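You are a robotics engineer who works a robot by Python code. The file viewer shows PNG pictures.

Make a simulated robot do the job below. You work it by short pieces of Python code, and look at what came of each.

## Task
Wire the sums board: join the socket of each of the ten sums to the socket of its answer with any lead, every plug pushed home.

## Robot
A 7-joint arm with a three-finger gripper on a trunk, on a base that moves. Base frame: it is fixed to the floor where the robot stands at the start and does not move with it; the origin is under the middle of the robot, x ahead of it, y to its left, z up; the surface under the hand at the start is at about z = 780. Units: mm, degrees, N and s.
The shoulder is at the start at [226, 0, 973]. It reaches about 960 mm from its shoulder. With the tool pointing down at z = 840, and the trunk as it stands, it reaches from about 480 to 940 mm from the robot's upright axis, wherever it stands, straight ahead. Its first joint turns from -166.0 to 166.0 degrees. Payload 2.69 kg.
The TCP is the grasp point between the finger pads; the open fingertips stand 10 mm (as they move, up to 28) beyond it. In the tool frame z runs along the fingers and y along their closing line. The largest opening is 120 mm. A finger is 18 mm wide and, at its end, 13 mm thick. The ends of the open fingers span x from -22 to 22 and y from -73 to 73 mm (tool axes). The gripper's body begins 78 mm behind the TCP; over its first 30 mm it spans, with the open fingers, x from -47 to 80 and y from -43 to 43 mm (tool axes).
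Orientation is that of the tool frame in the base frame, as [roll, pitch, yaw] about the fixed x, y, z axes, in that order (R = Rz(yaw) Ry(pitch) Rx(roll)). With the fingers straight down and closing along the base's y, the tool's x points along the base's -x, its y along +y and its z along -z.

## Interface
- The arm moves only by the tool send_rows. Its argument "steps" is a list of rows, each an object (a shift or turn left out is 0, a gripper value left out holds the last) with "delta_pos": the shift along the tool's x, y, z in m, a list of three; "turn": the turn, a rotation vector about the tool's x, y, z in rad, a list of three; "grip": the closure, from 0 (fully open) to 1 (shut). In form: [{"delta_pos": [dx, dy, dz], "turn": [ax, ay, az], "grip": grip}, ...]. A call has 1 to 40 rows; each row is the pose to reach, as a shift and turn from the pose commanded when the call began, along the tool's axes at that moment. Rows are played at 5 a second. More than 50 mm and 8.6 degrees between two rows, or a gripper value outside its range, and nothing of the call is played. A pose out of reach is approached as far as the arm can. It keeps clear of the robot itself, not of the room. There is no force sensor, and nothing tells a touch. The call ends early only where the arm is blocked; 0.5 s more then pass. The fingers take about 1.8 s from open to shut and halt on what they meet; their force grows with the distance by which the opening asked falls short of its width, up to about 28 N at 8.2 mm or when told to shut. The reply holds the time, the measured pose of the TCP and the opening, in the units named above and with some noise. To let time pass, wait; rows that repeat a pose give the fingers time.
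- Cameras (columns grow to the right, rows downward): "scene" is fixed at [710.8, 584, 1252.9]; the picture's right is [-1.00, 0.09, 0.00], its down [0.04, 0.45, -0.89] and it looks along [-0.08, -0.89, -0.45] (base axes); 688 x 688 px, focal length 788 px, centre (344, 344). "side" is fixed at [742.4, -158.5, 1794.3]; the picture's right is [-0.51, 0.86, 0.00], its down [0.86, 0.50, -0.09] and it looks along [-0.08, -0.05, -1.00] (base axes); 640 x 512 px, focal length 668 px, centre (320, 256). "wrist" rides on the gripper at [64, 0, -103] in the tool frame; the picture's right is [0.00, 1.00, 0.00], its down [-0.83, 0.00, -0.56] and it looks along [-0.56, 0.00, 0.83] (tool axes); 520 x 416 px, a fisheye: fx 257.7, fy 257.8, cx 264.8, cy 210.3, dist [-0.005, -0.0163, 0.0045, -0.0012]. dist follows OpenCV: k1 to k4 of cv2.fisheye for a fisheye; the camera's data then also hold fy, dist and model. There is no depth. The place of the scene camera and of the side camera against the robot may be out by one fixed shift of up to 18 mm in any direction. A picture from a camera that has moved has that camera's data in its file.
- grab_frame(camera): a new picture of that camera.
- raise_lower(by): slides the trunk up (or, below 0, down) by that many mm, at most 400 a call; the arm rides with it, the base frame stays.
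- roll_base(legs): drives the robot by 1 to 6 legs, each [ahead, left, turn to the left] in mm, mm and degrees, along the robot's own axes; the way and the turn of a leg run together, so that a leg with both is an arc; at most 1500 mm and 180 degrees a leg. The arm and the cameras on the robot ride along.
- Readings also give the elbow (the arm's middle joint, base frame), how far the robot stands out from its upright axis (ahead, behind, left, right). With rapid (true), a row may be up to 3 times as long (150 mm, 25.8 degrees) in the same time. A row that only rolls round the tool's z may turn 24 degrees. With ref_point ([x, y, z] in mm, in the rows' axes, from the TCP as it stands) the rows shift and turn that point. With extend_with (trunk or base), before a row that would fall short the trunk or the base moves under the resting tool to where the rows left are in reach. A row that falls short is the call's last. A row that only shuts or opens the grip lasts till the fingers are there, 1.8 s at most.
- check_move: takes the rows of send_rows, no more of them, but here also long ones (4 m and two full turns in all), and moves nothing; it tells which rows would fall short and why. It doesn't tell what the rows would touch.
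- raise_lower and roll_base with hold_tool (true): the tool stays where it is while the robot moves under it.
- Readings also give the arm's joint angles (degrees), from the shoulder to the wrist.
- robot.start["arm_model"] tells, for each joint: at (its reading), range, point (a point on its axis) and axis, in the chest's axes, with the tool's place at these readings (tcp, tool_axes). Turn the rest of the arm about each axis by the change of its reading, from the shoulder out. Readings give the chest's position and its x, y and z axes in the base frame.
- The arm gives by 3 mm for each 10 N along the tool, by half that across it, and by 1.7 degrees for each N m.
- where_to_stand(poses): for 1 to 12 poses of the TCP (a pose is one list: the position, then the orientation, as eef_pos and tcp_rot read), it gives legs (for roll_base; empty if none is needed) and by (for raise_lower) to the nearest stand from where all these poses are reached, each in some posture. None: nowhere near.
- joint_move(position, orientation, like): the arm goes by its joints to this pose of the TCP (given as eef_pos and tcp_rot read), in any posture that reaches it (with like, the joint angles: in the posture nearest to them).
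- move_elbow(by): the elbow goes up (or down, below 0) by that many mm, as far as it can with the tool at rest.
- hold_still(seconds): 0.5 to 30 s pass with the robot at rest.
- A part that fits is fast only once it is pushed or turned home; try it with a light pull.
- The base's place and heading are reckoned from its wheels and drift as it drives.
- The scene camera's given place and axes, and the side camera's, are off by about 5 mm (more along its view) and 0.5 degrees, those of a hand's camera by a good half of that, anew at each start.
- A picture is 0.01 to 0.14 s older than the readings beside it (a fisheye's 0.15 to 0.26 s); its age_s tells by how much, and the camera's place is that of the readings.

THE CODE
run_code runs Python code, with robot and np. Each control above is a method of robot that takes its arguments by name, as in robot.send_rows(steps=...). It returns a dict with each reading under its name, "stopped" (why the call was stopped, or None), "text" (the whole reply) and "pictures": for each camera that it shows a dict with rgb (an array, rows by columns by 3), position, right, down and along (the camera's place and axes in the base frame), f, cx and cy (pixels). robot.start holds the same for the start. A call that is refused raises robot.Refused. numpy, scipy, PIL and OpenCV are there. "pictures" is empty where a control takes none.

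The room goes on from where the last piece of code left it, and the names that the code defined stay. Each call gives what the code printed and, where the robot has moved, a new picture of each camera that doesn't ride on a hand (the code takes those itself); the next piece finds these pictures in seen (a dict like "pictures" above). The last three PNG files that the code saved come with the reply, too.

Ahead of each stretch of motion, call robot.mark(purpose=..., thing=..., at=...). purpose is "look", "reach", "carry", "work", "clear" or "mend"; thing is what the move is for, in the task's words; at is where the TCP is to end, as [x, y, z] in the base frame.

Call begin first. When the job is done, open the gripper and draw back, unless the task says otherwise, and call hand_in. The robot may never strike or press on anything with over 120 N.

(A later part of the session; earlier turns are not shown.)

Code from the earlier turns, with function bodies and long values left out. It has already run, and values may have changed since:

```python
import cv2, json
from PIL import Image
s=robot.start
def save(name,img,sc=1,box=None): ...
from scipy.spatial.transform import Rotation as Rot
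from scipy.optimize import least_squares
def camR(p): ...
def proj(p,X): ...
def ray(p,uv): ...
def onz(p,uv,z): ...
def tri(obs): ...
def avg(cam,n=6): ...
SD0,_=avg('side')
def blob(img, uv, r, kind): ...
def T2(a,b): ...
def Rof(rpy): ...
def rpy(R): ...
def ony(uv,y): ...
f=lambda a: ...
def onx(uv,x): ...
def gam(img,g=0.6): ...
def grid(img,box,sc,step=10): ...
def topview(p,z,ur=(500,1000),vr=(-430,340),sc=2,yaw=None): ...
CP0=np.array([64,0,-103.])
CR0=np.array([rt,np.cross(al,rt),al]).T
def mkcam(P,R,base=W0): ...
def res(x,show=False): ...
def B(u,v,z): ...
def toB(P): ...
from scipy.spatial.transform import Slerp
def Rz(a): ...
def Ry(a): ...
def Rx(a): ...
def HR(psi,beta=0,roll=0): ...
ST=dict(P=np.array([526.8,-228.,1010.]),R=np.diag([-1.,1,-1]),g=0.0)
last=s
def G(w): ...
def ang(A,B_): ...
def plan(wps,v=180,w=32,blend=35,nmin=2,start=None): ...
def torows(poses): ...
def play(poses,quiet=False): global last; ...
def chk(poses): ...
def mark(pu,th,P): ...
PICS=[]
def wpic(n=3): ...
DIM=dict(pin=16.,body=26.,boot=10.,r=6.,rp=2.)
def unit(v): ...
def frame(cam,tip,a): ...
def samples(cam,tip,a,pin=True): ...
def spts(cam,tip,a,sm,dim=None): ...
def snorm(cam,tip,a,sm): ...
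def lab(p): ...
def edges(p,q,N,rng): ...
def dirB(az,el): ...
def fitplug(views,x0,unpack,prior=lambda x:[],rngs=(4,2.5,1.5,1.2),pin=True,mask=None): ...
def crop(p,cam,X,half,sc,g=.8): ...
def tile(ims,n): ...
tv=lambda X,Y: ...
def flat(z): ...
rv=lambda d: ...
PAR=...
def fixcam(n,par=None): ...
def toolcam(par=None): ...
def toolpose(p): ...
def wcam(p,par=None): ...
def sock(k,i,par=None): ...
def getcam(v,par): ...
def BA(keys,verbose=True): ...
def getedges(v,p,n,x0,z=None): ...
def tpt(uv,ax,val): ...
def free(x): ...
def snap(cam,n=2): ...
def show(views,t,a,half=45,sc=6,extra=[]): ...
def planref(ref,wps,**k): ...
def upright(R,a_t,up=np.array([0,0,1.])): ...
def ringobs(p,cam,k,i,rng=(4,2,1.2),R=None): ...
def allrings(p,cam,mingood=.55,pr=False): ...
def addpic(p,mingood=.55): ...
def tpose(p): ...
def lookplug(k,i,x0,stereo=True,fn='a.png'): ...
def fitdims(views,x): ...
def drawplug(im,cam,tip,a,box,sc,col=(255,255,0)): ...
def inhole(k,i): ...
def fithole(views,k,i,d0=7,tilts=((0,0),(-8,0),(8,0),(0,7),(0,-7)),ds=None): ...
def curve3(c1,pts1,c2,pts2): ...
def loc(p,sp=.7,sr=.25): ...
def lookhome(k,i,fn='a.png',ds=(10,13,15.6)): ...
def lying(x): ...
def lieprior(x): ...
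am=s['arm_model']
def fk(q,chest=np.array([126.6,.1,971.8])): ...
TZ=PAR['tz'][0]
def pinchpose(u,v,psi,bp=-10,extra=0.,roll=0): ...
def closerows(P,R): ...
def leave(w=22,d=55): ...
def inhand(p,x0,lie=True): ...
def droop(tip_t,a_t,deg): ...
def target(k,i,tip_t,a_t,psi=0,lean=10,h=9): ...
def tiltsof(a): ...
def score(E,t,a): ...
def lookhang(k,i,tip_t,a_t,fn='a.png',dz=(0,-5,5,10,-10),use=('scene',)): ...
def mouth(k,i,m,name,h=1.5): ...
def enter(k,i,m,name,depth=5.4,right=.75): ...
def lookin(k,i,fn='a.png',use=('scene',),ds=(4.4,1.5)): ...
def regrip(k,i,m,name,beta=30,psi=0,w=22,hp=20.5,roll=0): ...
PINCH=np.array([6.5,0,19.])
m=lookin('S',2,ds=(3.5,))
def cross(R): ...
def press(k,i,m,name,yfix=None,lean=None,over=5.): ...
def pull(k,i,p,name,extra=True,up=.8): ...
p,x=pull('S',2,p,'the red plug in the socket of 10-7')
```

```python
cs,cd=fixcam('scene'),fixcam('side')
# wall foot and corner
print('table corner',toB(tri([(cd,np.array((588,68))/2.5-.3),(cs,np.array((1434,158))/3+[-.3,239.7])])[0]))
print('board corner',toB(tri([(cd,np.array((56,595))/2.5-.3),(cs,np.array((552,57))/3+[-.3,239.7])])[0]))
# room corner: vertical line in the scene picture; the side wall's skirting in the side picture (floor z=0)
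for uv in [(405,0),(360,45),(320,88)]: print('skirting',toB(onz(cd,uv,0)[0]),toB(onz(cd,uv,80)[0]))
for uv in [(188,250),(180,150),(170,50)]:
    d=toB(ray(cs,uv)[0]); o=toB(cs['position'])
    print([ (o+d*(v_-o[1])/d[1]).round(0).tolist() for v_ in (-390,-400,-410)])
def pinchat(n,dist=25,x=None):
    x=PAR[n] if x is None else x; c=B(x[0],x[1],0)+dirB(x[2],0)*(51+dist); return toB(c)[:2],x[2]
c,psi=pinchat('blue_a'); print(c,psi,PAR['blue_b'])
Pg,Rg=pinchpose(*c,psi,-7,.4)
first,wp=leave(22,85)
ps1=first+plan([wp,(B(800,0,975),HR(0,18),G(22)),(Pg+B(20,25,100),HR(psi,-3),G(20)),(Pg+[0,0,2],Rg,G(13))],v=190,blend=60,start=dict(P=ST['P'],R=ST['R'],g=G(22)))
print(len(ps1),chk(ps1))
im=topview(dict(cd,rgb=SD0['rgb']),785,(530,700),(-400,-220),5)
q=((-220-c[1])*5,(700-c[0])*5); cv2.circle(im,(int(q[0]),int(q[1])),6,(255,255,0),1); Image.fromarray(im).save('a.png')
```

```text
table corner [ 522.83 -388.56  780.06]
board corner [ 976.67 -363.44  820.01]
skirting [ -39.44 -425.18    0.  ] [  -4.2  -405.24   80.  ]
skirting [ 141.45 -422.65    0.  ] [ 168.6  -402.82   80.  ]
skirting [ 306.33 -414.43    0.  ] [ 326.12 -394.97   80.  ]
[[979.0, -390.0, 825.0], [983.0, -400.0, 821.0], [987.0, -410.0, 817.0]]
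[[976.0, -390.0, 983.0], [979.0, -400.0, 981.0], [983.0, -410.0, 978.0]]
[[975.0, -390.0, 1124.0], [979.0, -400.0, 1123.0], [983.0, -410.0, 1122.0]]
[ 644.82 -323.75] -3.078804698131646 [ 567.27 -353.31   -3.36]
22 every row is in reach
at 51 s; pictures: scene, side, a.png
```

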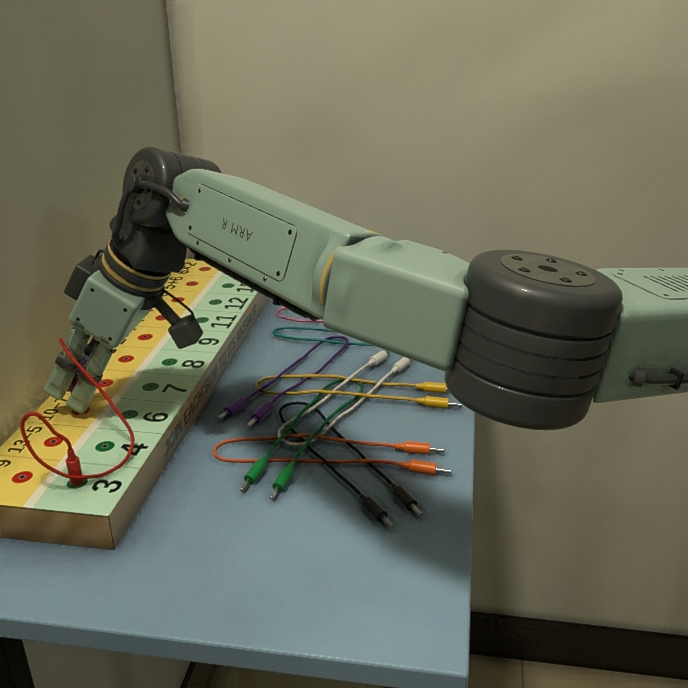

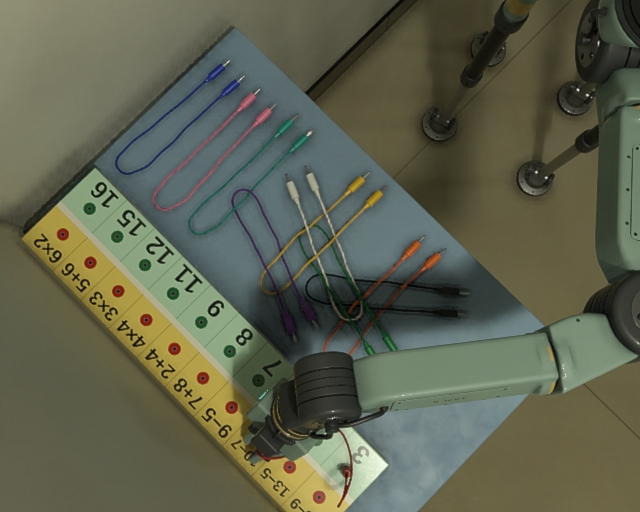

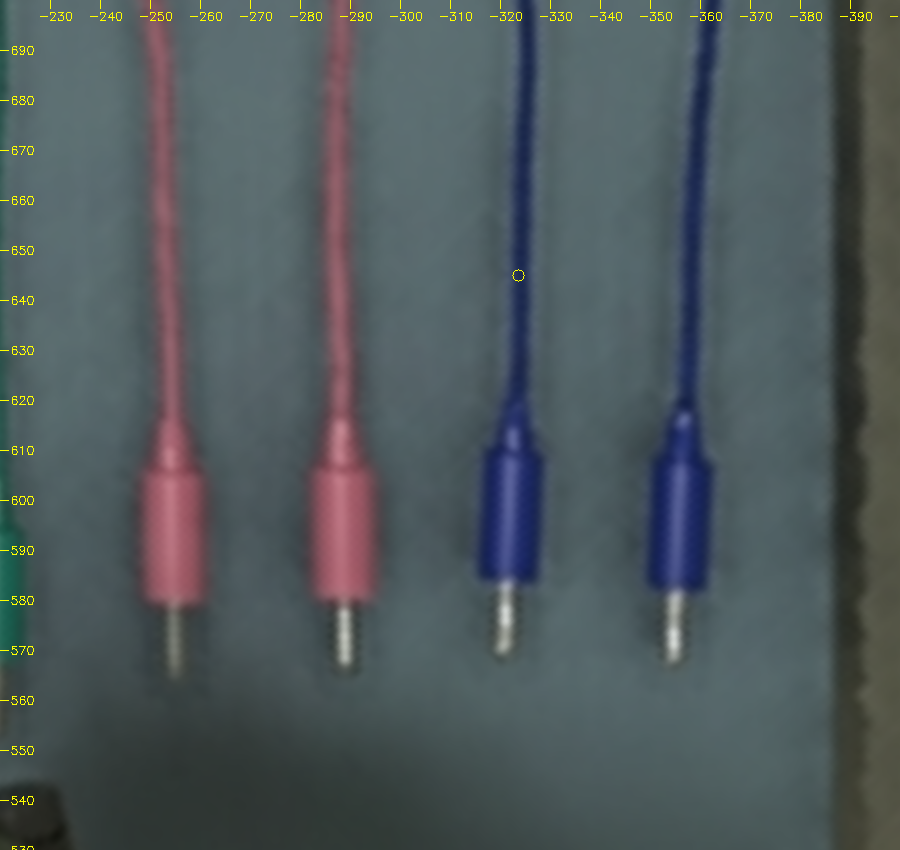

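```python
def armpts(q,chest=np.array([126.6,.1,971.8])):
    P,R,J,A=fk(q,chest); th=np.linspace(0,2*np.pi,16,endpoint=False); out={}
    def cyl(c,ax,r,a0,a1):
        e1=unit(np.cross(ax,[.1,.2,1])); e2=np.cross(ax,e1)
        return np.vstack([c+ax*s_+r*(np.outer(np.cos(th),e1)+np.outer(np.sin(th),e2)) for s_ in (a0,a1)])
    out['wrist']=cyl(J[5],A[5],40,-70,30)
    out['elbow']=cyl(J[3],A[3],70,-55,55)
    out['fore']=cyl(J[3],unit(J[5]-J[3]),55,40,310)
    out['hand']=P+np.array([[x_,y_,z_] for x_ in(-47,35) for y_ in(-43,43) for z_ in(-78,-140)]+[[80,y_,z_] for y_ in(-14,14) for z_ in(-88,-125)])@R.T
    return out
def drawarm(p,cam,q,sc=1.6):
    im=cv2.resize(p['rgb'],None,fx=sc,fy=sc)
    for k,X in armpts(q).items():
        cv2.polylines(im,[cv2.convexHull((proj(cam,X)*sc).astype(np.float32)).astype(np.int32)],True,(255,255,0),1)
    return im
Image.fromarray(np.hstack([drawarm(SD0,cd,s['joint angles'])[:600,400:],drawarm(snap('side'),cd,last['joint angles'])[219:,300:]])).save('a.png')
Image.fromarray(drawarm(snap('scene'),cs,last['joint angles'])[150:800]).save('b.png')
LIM=np.array(am['range'])
def ik(P,R,q0,wel=0.):
    def f(q):
        P_,R_,J,A=fk(q); return np.r_[P_-P,np.degrees(Rot.from_matrix(R_@R.T).as_rotvec())*4,(q-q0)*.01]
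    o=least_squares(f,np.clip(q0,LIM[:,0]+1,LIM[:,1]-1),bounds=(LIM[:,0],LIM[:,1])); return o.x,np.abs(o.fun[:6]).max()
def clear(poses,q0=None,every=1):
    q=np.array(last['joint angles'] if q0 is None else q0,float); worst={}
    for P,R,g in poses[::-1][::every][::-1]:
        q,e=ik(P,R,q)
        for k,X in armpts(q).items():
            b=toB(X); over=(b[:,0]>510)&(b[:,1]<335)
            for nm,val in (('side',b[:,1].min()+400),('back',980-b[:,0].max()),('table',(b[over,2].min()-781) if over.any() else 999)):
                worst[nm]=min(worst.get(nm,(1e9,)),(round(float(val)),k))
    print('clearance',worst,'q end',q.round(),'ik err',round(e,2)); return q
q=clear(ps1)
```

```text
clearance {'side': (22, 'wrist'), 'back': (58, 'hand'), 'table': (101, 'hand')} q end [ 15. 101.  92.  79.  72.  92. 104.] ik err 0.0
at 51 s; pictures: a.png, b.png
```

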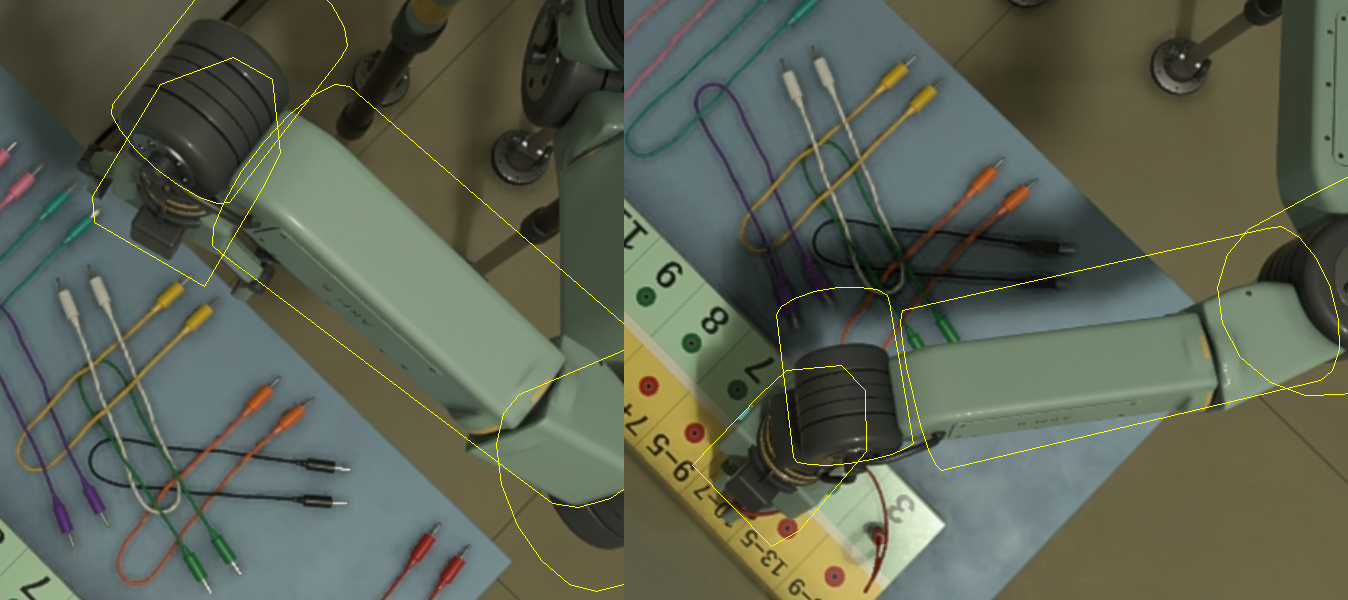

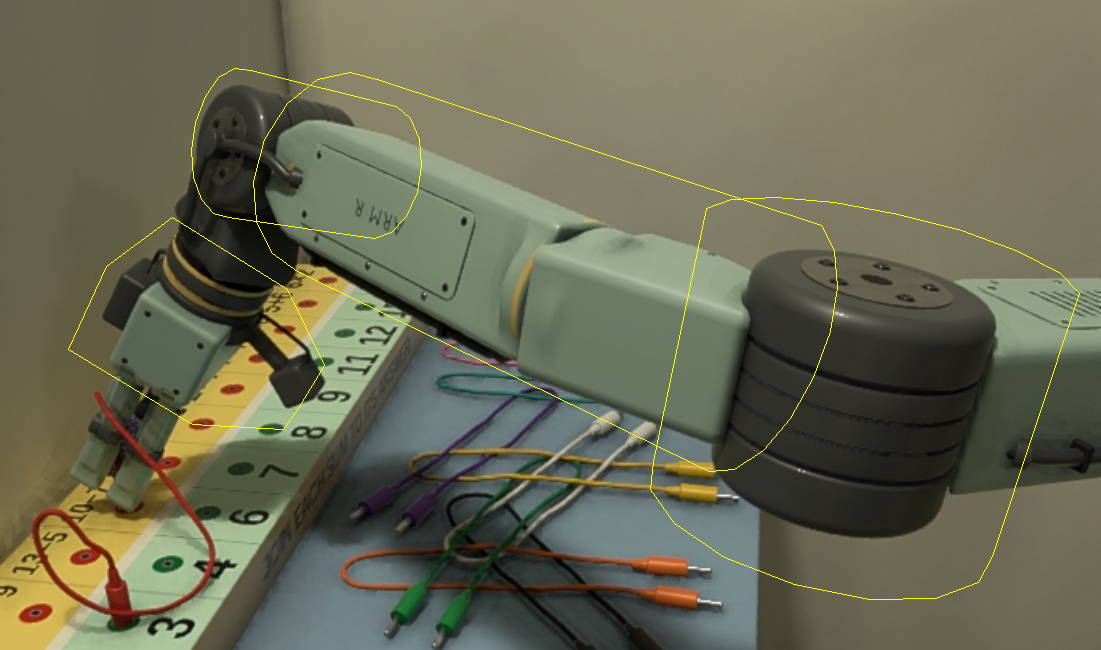

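```python
def armpts(q,chest=np.array([126.6,.1,971.8])):
    P,R,J,A=fk(q,chest); th=np.linspace(0,2*np.pi,16,endpoint=False); out={}
    def cyl(c,ax,r,a0,a1):
        e1=unit(np.cross(ax,[.1,.2,1])); e2=np.cross(ax,e1)
        return np.vstack([c+ax*s_+r*(np.outer(np.cos(th),e1)+np.outer(np.sin(th),e2)) for s_ in (a0,a1)])
    out['wrist']=cyl(J[5],A[5],38,-36,36)
    out['elbow']=cyl(J[3],A[3],55,-48,48)
    out['fore']=np.vstack([cyl(J[3],unit(J[5]-J[3]),48,40,130),cyl(J[3],unit(J[5]-J[3]),44,220,310)])
    out['hand']=P+np.array([[x_,y_,z_] for x_ in(-30,30) for y_ in(-43,43) for z_ in(-78,-140)]+[[x_,y_,z_] for x_ in (80,-47) for y_ in(-16,16) for z_ in(-88,-128)]+[[x_,y_,26] for x_ in(-22,22) for y_ in(-24,24)])@R.T
    return out
mark('clear','red plug in the socket of 10-7',wp[0])
mark('reach','blue lead, first plug',Pg)
play(ps1+closerows(Pg,Rg))
def afterpinch(x0,fn='a.png'):
    p=wpic(2); tip_t,a_t,(cw,t,a)=inhand(p,x0)
    im=cv2.resize(gam(p['rgb'],.75),None,fx=2,fy=2,interpolation=cv2.INTER_CUBIC); drawplug(im,cw,t,a,np.array([0,0]),2); Image.fromarray(im).save(fn)
    return tip_t,a_t
x=PAR['blue_a']; tip_t,a_t=afterpinch([x[0],x[1],TZ+5.7,x[2],0])
```

```text
t 57.0 n 25 cmdB [ 647.76 -323.9   808.22] errB [-1.06  0.71  0.78] rot [-0.22 -0.39 -0.  ] w 2.8 q [ 14. 100.  92.  80.  73.  92. 104.] chest z 973.6
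in hand [ 568.05 -322.9   786.27    0.01    2.46] 0.16 tip [75.26 -3.05 31.68] axis [-0.99  0.05 -0.16]
at 57 s; pictures: scene, side, a.png
```

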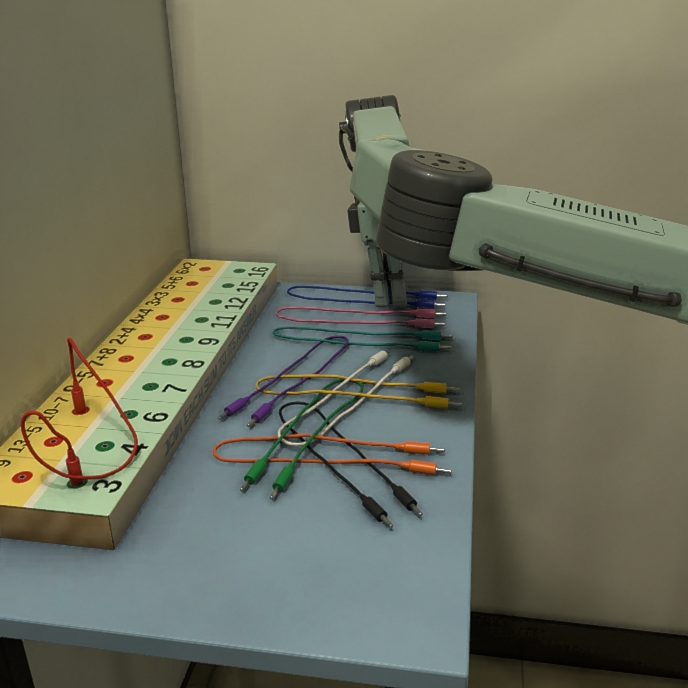

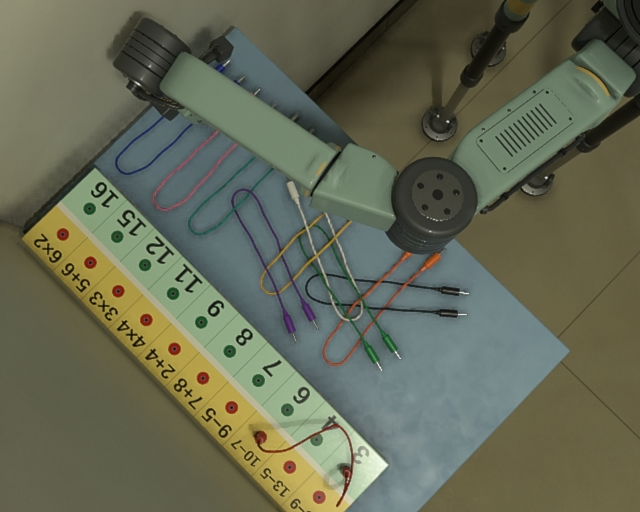

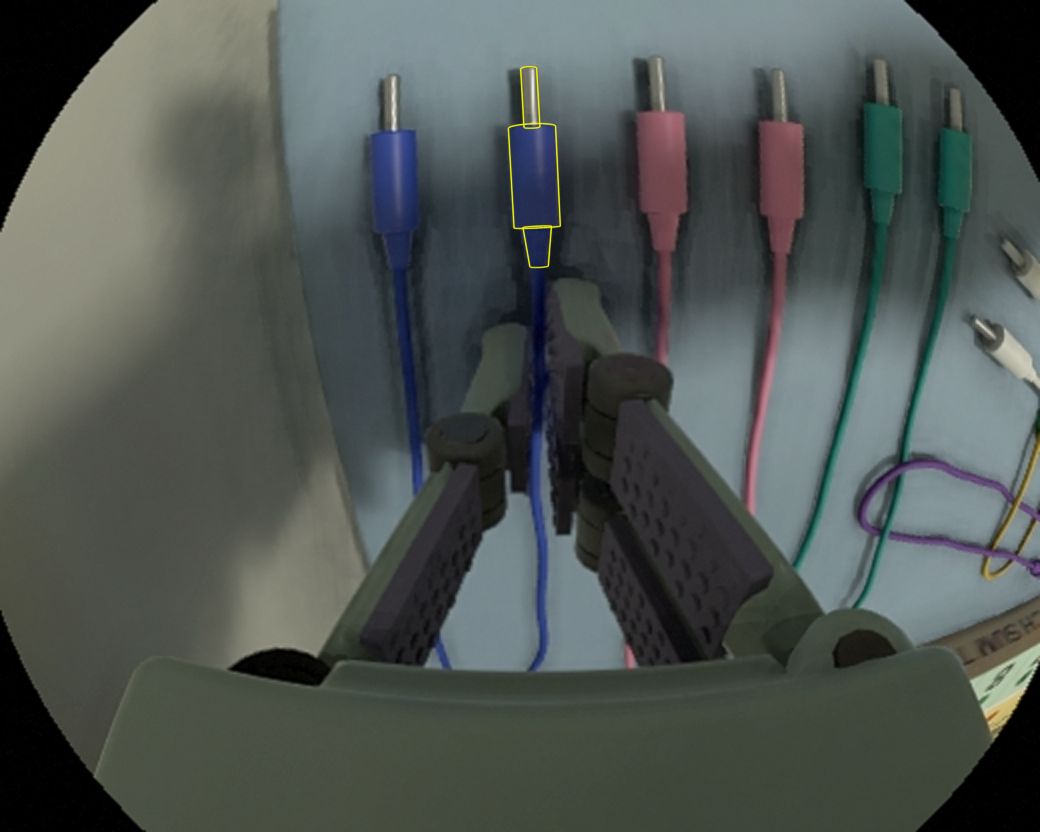

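```python
def betaof(R): return np.degrees(np.arccos(-R[2,2]))
def carryplan(k,i,tip_t,a_t,psi=0,lean=9,h=10,via=None,top=35,lift=65,v=140,dr=3,back=(-10,0),lift_uv=(15,0)):
    tip2,a2=droop(tip_t,a_t,dr)
    T,Rt=target(k,i,tip2,a2,psi,lean,h)
    t0=ST['P']+ST['R']@tip2; sl=Slerp([0,1],Rot.from_matrix([ST['R'],Rt]))
    pre=T+B(back[0],back[1],0); pre[2]=sock(k,i)[2]+top
    pts=[t0+B(lift_uv[0],lift_uv[1],lift)]+[B(*q) for q in (via or [])]+[pre,T]
    dd=np.cumsum([0]+[np.linalg.norm(pts[j+1]-pts[j]) for j in range(len(pts)-2)]); fr=list(.1+.9*dd/dd[-1])+[1]
    ps=planref(tip2,[(q,sl(min(1,f)).as_matrix(),1) for q,f in zip(pts,fr)],v=v,blend=45)
    print('beta',round(betaof(Rt)),'rows',len(ps),chk(ps)); clear(ps,every=2)
    return ps,tip2,a2
ps,tip2,a2=carryplan('A',7,tip_t,a_t,psi=-5,top=45)
mark('carry','blue lead, first plug, to the socket of 12',ps[-1][0]); play(ps)
m=lookhang('A',7,tip2,a2)
save('b.png',gam(m['p']['rgb'],.8),2)
```

```text
beta 69 rows 19 every row is in reach
clearance {'side': (31, 'hand'), 'back': (74, 'hand'), 'table': (0, 'hand')} q end [ -5. 111. 104. 104. 145.  69.  82.] ik err 0.0
t 61.2 n 19 cmdB [ 871.38 -209.26  912.86] errB [-1.1   0.07 -1.96] rot [ 0.01 -0.27 -0.07] w 2.8 q [ -7. 105.  99. 104. 148.  73.  87.] chest z 973.3
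loc 12 [-1.12  2.16 -0.53  0.04 -0.08  0.07] 0.1
wrist only [-2.23  0.36  7.78] [14.24 -0.79] 41.7
stereo     [-0.27  0.19  7.44] [11.62 -0.58] [39.0, 26.0]
in tool [74.67 -3.97 36.82] [-0.98  0.06 -0.16] hand-cmd [-2.27  1.26 -1.83]
at 63 s; pictures: scene, side, a.png, b.png
```

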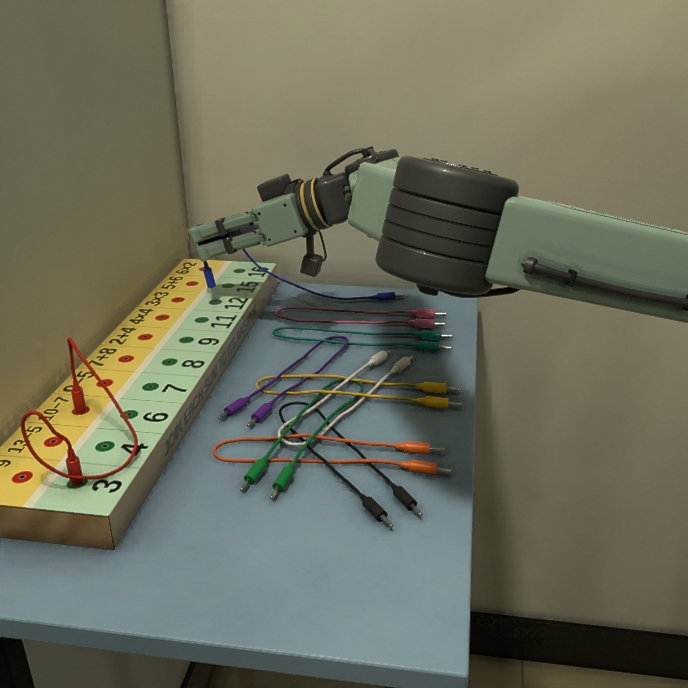

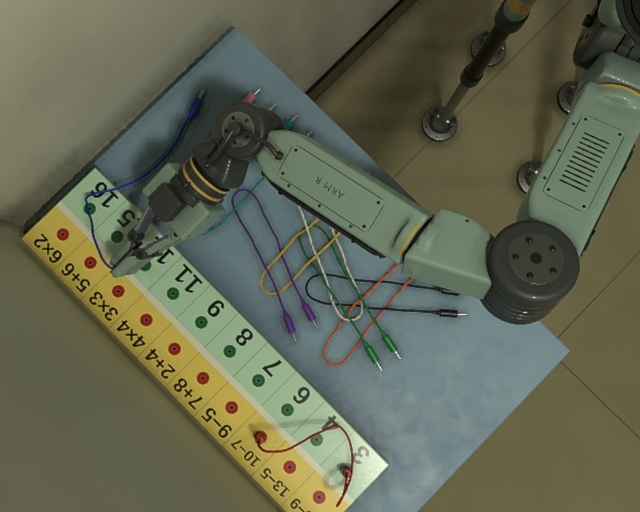

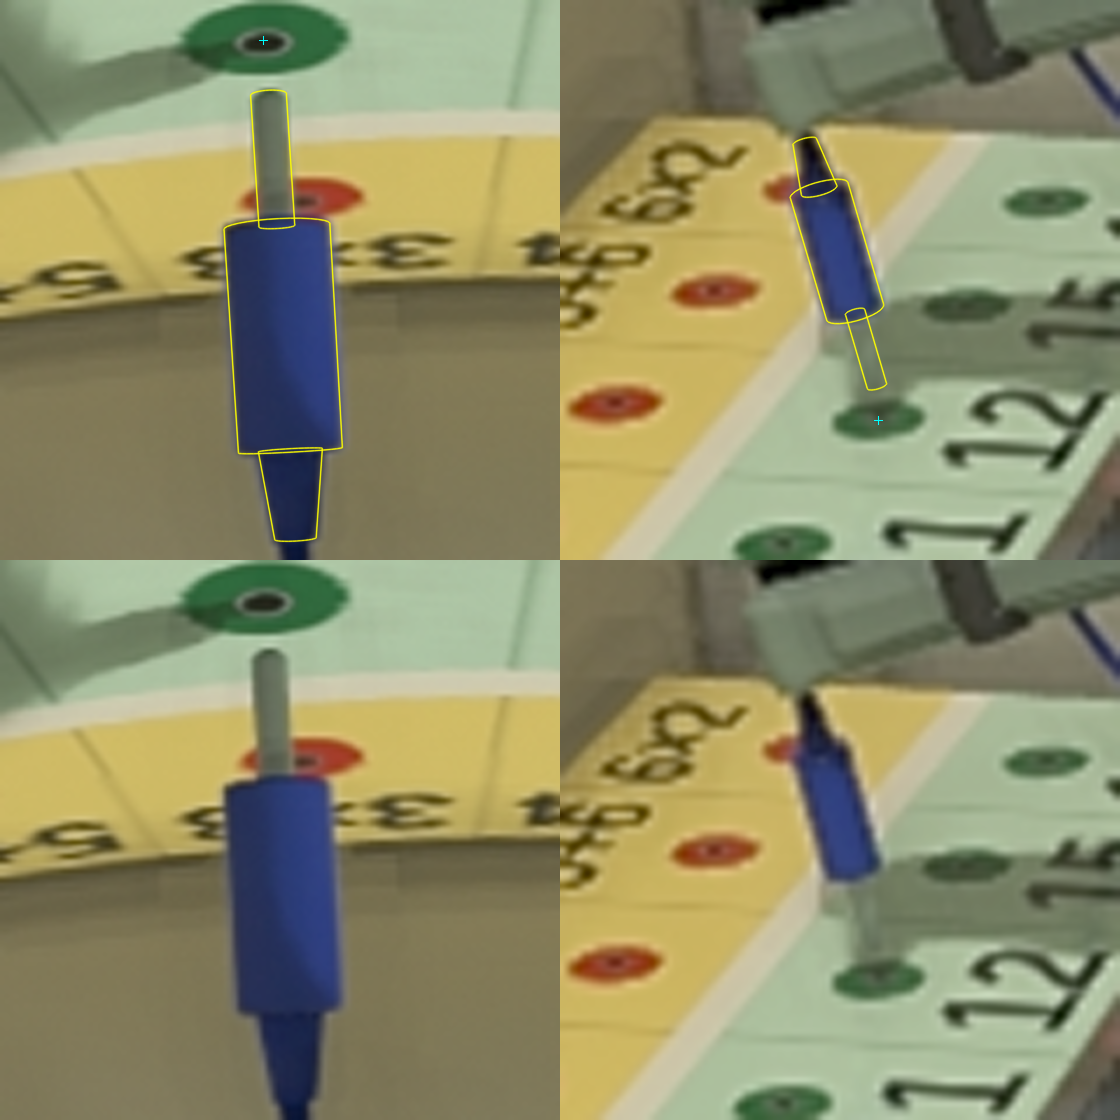

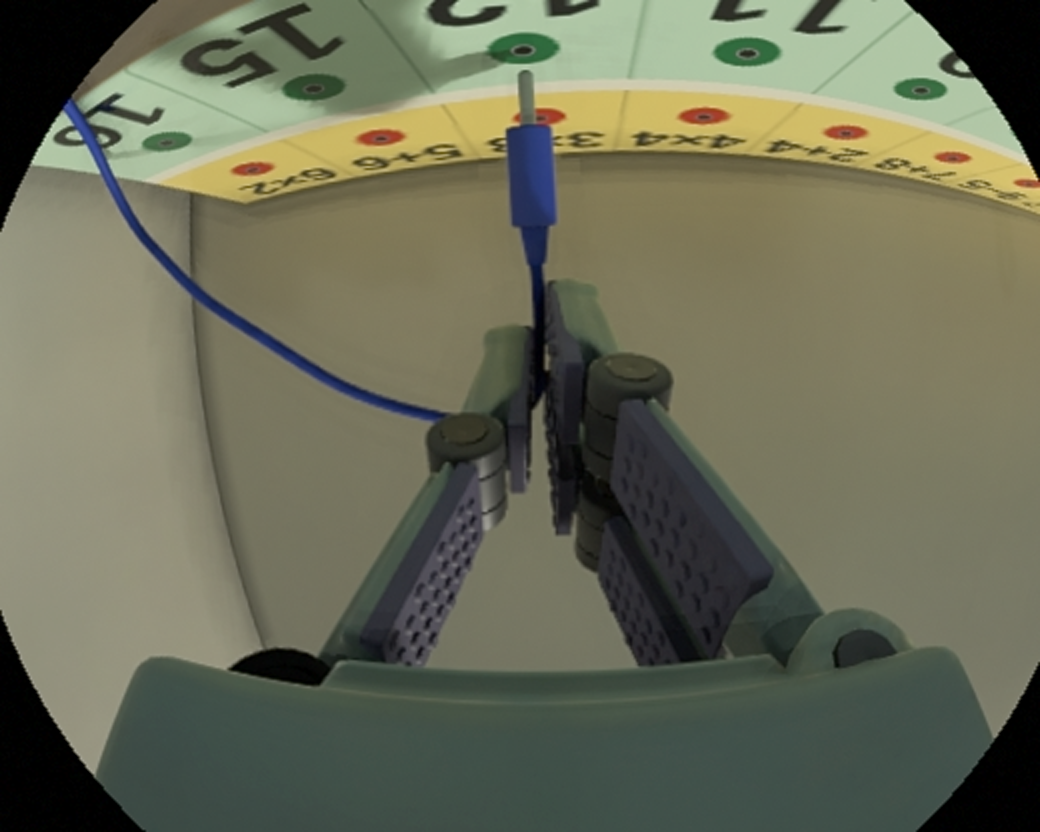

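```python
enter('A',7,m,'blue lead, first plug, into the socket of 12',depth=5.6,right=.8)
m=lookin('A',7)
```

```text
t 65.2 n 8 cmdB [ 864.24 -209.09  899.82] errB [ 0.73  0.07 -0.92] rot [-0.01 -0.06 -0.06] w 2.8 q [ -7. 104. 100. 105. 150.  74.  86.] chest z 973.3
loc 10 [ 0.32  1.5  -0.25 -0.03 -0.17  0.13] 0.06
in hole: depth,tilts,offset [-0.23 -3.57 -0.76  0.16 -0.6 ] 56.8
tool tip [68.29 -3.76 39.64] [-0.91  0.03 -0.41] hand-cmd [ 0.31  0.82 -0.96]
at 66 s; pictures: scene, side, a.png
```

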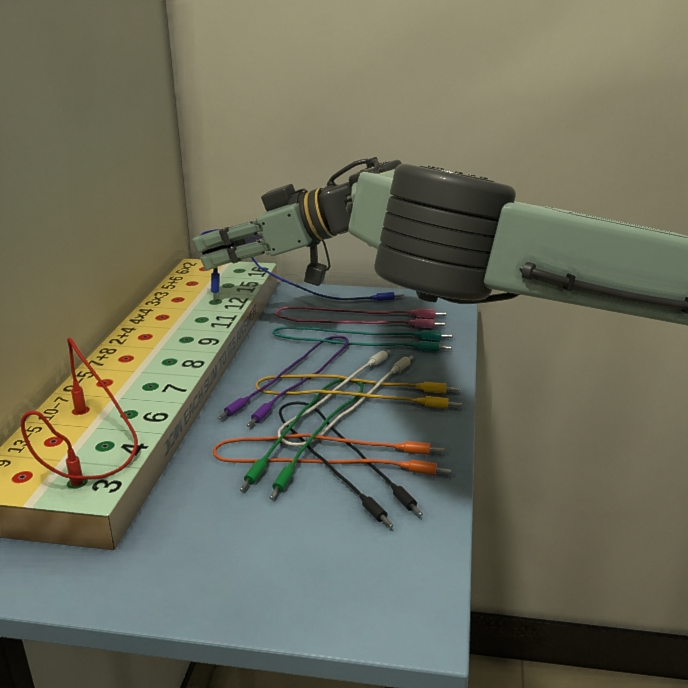

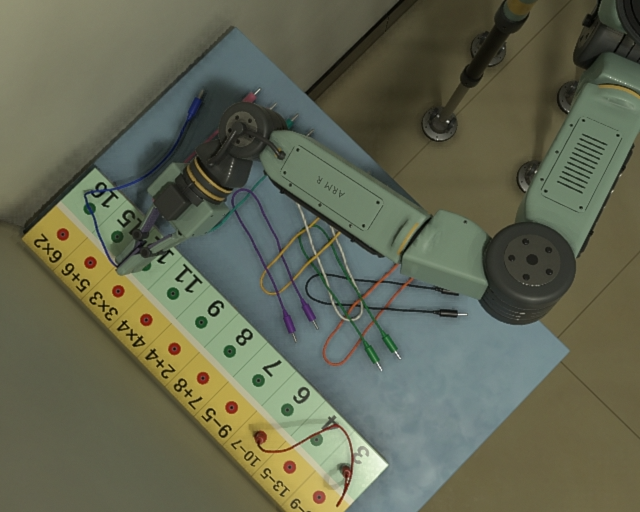

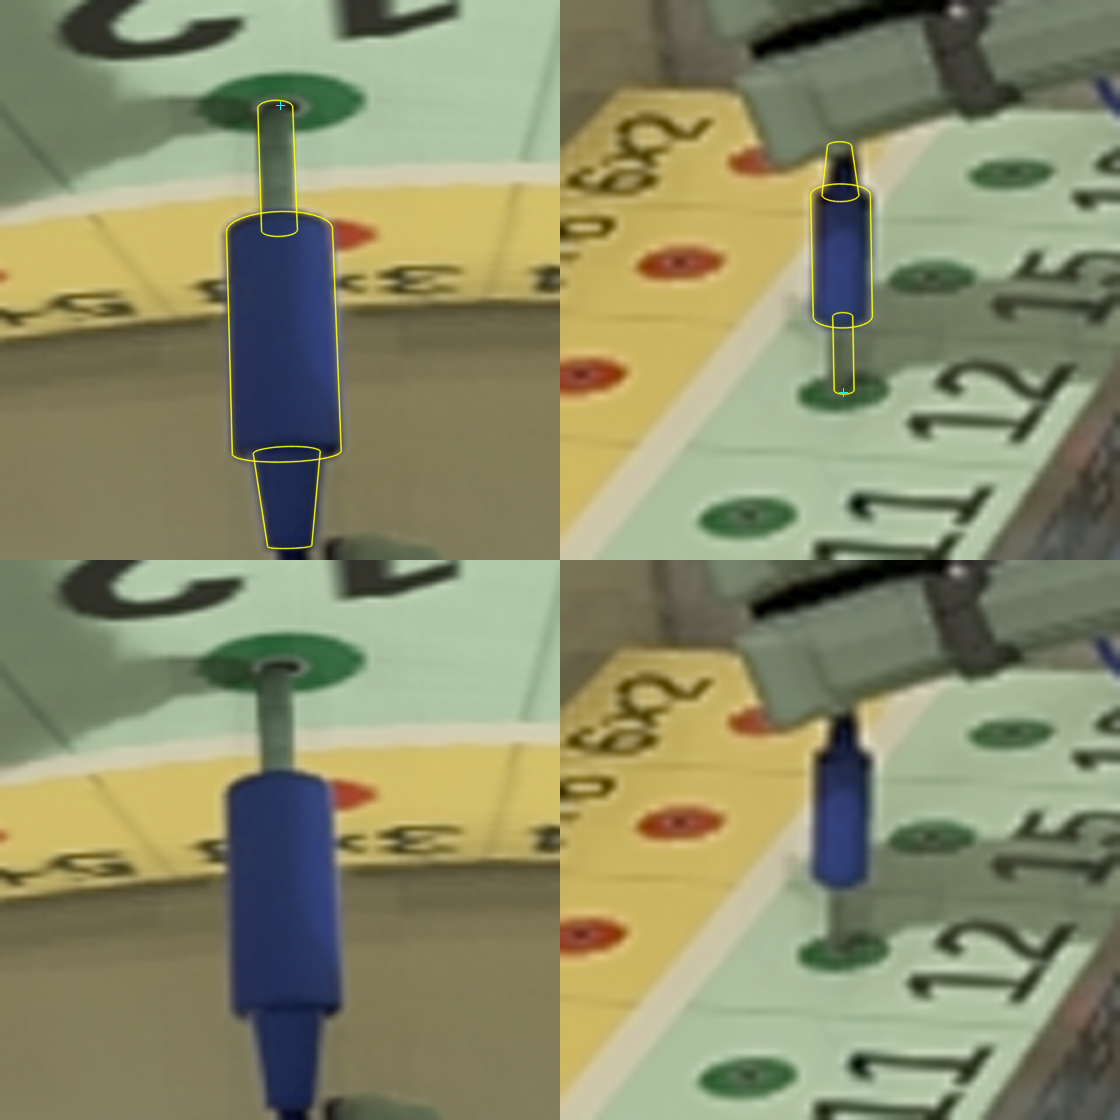

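```python
H=toB(sock('A',7)); views=m['views']
x,E,er=fitplug(views,[*(H+[.5,-.6,.2]),-3.5,-.7],free,rngs=(1.5,1.2,1.2)); print(x[:3]-H,x[3:],score(E,*free(x)))
x,E,er=fitplug(views,[*(H+[.5,-.6,.2]),-3.5,-.7],free,prior=lambda x:[(x[2]-H[2])/.05],rngs=(1.5,1.2,1.2)); print(x[:3]-H,x[3:],score(E,*free(x)))
for nm,(c,q) in zip(('wrist','scene'),views):
    for k,i in (('A',7),('A',6),('A',8),('S',7),('S',6)):
        o=ringobs(q,c,k,i); print(nm,k,i,None if o[0] is None else o[0]-proj(c,sock(k,i))[0],round(o[1],2))
p=m['p']; sc=snap('scene',8)
print(proj(views[0][0],sock('A',7)),proj(views[1][0],sock('A',7)))
Image.fromarray(np.hstack([grid(gam(p['rgb']),(235,20,290,80),14,5),grid(gam(sc['rgb']),(188,255,243,315),14,5)])).save('a.png')
for q in PICS[-3:]:
    Rr=camR(q)@CR0.T; print(toB(q['position']-Rr@CP0-q['Pc']),toB(q['Pe']-q['Pc']),toB(tpose(q)[0]-q['Pc']),toB(fk(q['q'],np.array([126.6,.1,973.3]))[0]-q['Pc']))
```

```text
[ 2.27 -1.    0.31] [-7.66  0.01] [39.4, 26.4]
[ 2.15 -0.98  0.27] [-7.32 -0.04] [39.3, 26.4]
wrist A 7 [0.05 0.04] 0.78
wrist A 6 [-0.02 -0.02] 1.0
wrist A 8 [-0.09  0.02] 1.0
wrist S 7 [0.19 0.02] 0.39
wrist S 6 [-0.04  0.02] 0.94
scene A 7 [-0.02  0.02] 0.86
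scene A 6 [ 0.11 -0.06] 1.0
scene A 8 [-0.01  0.03] 0.83
scene S 7 [-0.12 -0.01] 1.0
scene S 6 [-0.1   0.01] 1.0
[[263.62  47.01]] [[215.07 301.58]]
[-2.41 -0.53  1.06] [-1.06  0.71  0.78] [-1.18 -0.02  0.61] [0.55 1.07 0.66]
[-0.78 -1.32 -1.93] [-1.1   0.07 -1.96] [-2.27  1.26 -1.83] [-1.25  0.42 -0.33]
[ 0.36 -2.03 -1.  ] [ 0.73  0.07 -0.92] [ 0.31  0.82 -0.96] [ 0.91 -0.34  0.43]
at 66 s; pictures: a.png
```

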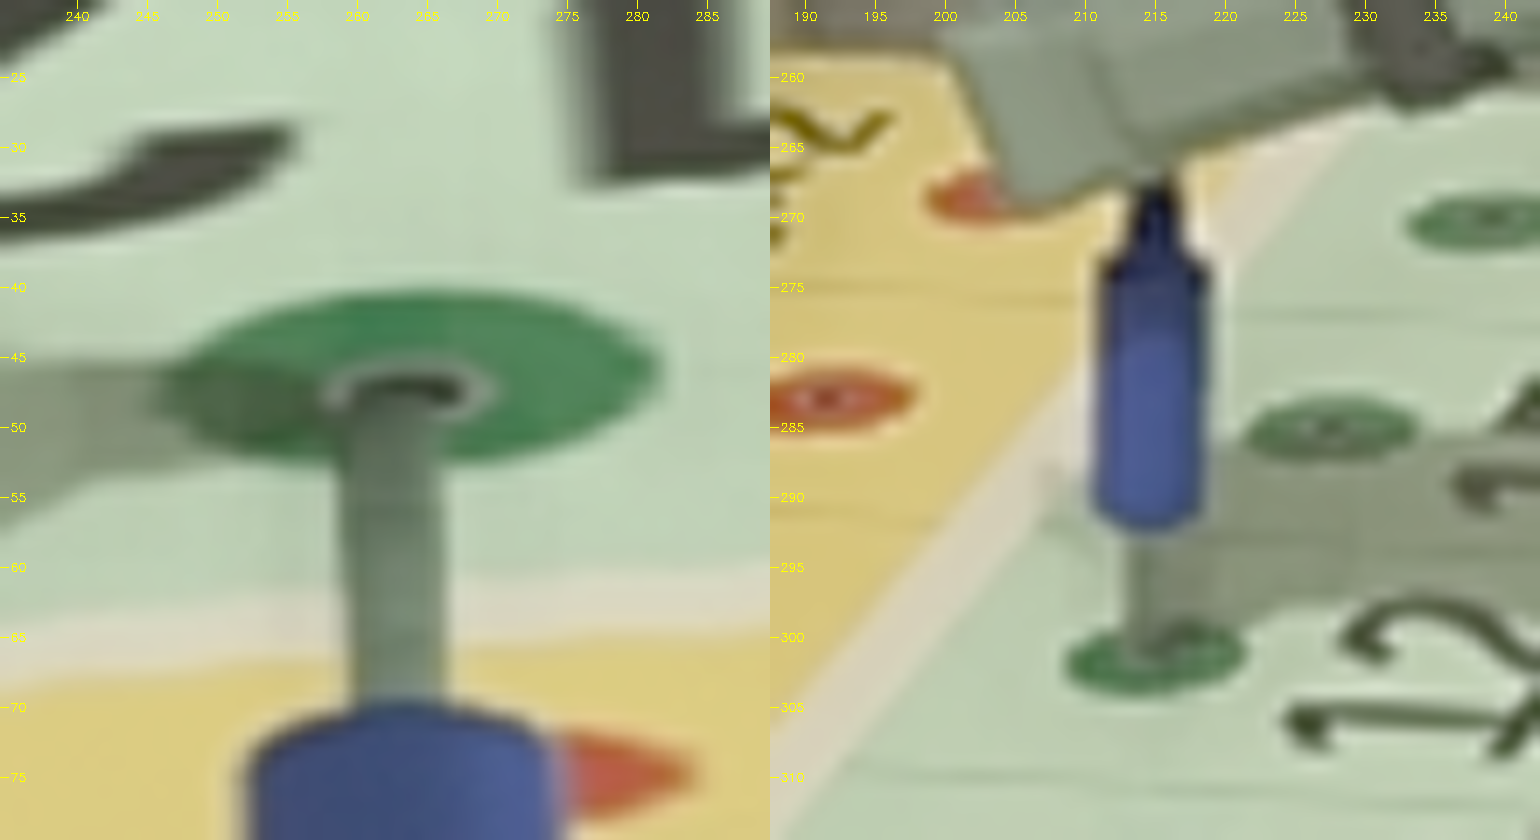

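```python
P=ST['P'].copy()
offs=[(0.5,.6,2),(1.5,1.2,4.5),(3.5,1.2,7),(4.5,1.2,8),(5,1.2,7.5),(5,1.2,7)]
ps=[(P+B(*o),ST['R'],1.) for o in offs]
mark('mend','blue lead, first plug: lift off the rim of the socket of 12',ps[-1][0]); play(ps)
m=lookhang('A',7,np.array([74.,-4,37]),unit([-.97,.05,-.2]))
```

```text
t 67.2 n 6 cmdB [ 869.24 -207.89  906.82] errB [ 0.05  0.91 -0.42] rot [ 0.   -0.17 -0.06] w 2.8 q [ -7. 105.  99. 104. 149.  73.  86.] chest z 973.2
loc 12 [ 0.33  1.19 -0.11  0.05 -0.1   0.12] 0.08
wrist only [-16.61  -5.13   8.73] [24.13  5.81] 37.5
stereo     [-16.77  -5.1    8.8 ] [24.86  5.76] [37.3, 22.0]
in tool [ 74.41 -11.89  19.87] [-0.98  0.18  0.06] hand-cmd [-0.21  1.31 -0.36]
at 67 s; pictures: scene, side, a.png
```

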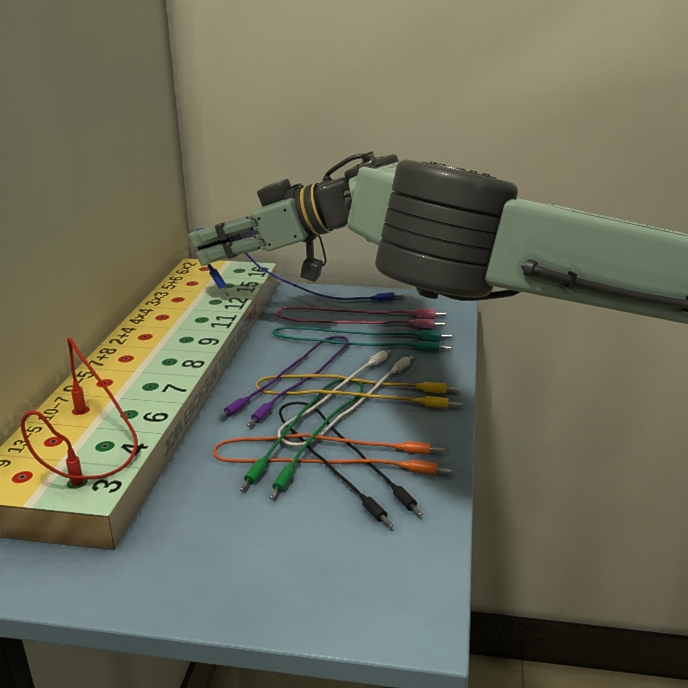

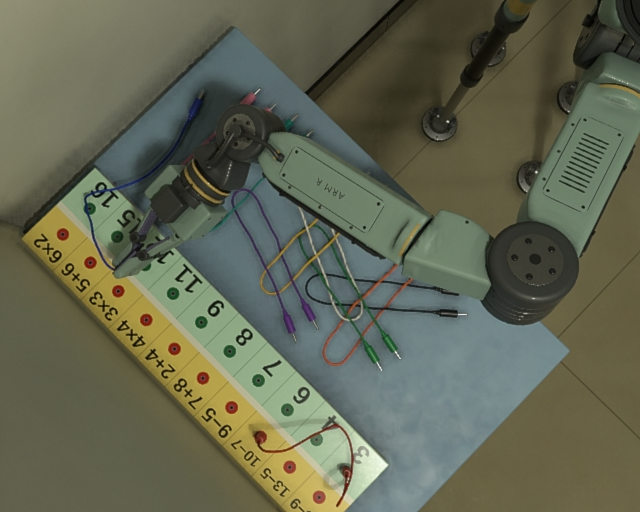

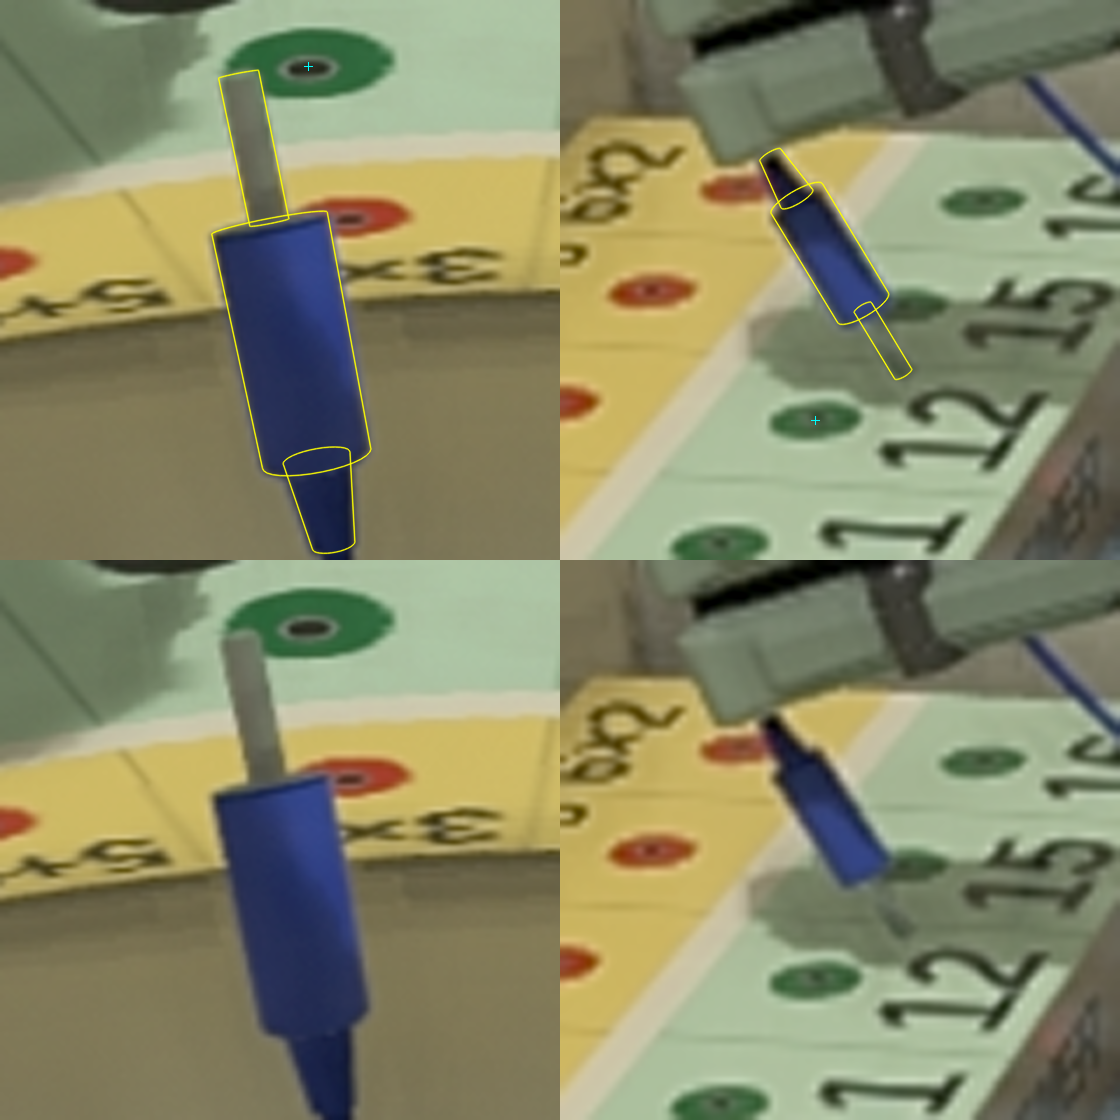

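```python
def retilt(k,i,m,name,lean=8,h=3.5,pu='carry',gain=1.1):
    fw=ST['R'][:,2].copy(); fw[2]=0; fw=unit(fw)
    up=fw*np.sin(np.radians(lean))+[0,0,np.cos(np.radians(lean))]
    R=upright(ST['R'],m['a_t'],up)
    R=Rot.from_rotvec(Rot.from_matrix(R@ST['R'].T).as_rotvec()*gain).as_matrix()@ST['R']
    db=betaof(R)-betaof(ST['R']); tip2,a2=droop(m['tip_t'],m['a_t'],-db*(1-1/gain))
    off=ST['P']+ST['R']@m['tip_t']-m['t']
    T=sock(k,i)+[0,0,h]+off
    ps=planref(tip2,[(T+[0,0,5],R,1),(T,R,1)],v=45,w=20,blend=6)
    print('beta',round(betaof(R)),chk(ps)); mark(pu,name,ps[-1][0]); play(ps)
    return lookhang(k,i,tip2,a2)
m=retilt('A',7,m,'blue lead, first plug, back to the socket of 12',lean=10,pu='mend')
```

```text
beta 85 every row is in reach
t 69.6 n 10 cmdB [ 865.18 -211.5   901.04] errB [ 0.01 -0.77 -0.04] rot [ 0.06 -0.09  0.2 ] w 2.8 q [  1. 114. 119. 107. 164.  77.  69.] chest z 973.2
loc 5 [ 0.43  0.57 -0.9   0.01 -0.06  0.22] 0.23
wrist only [-8.56  1.13  5.29] [22.8  -3.97] 38.7
stereo     [-4.82  0.72  4.  ] [16.31 -3.14] [35.5, 27.5]
in tool [ 73.59 -10.05  13.16] [-0.97  0.15  0.2 ] hand-cmd [ 0.06  0.01 -1.44]
at 73 s; pictures: scene, side, a.png
```

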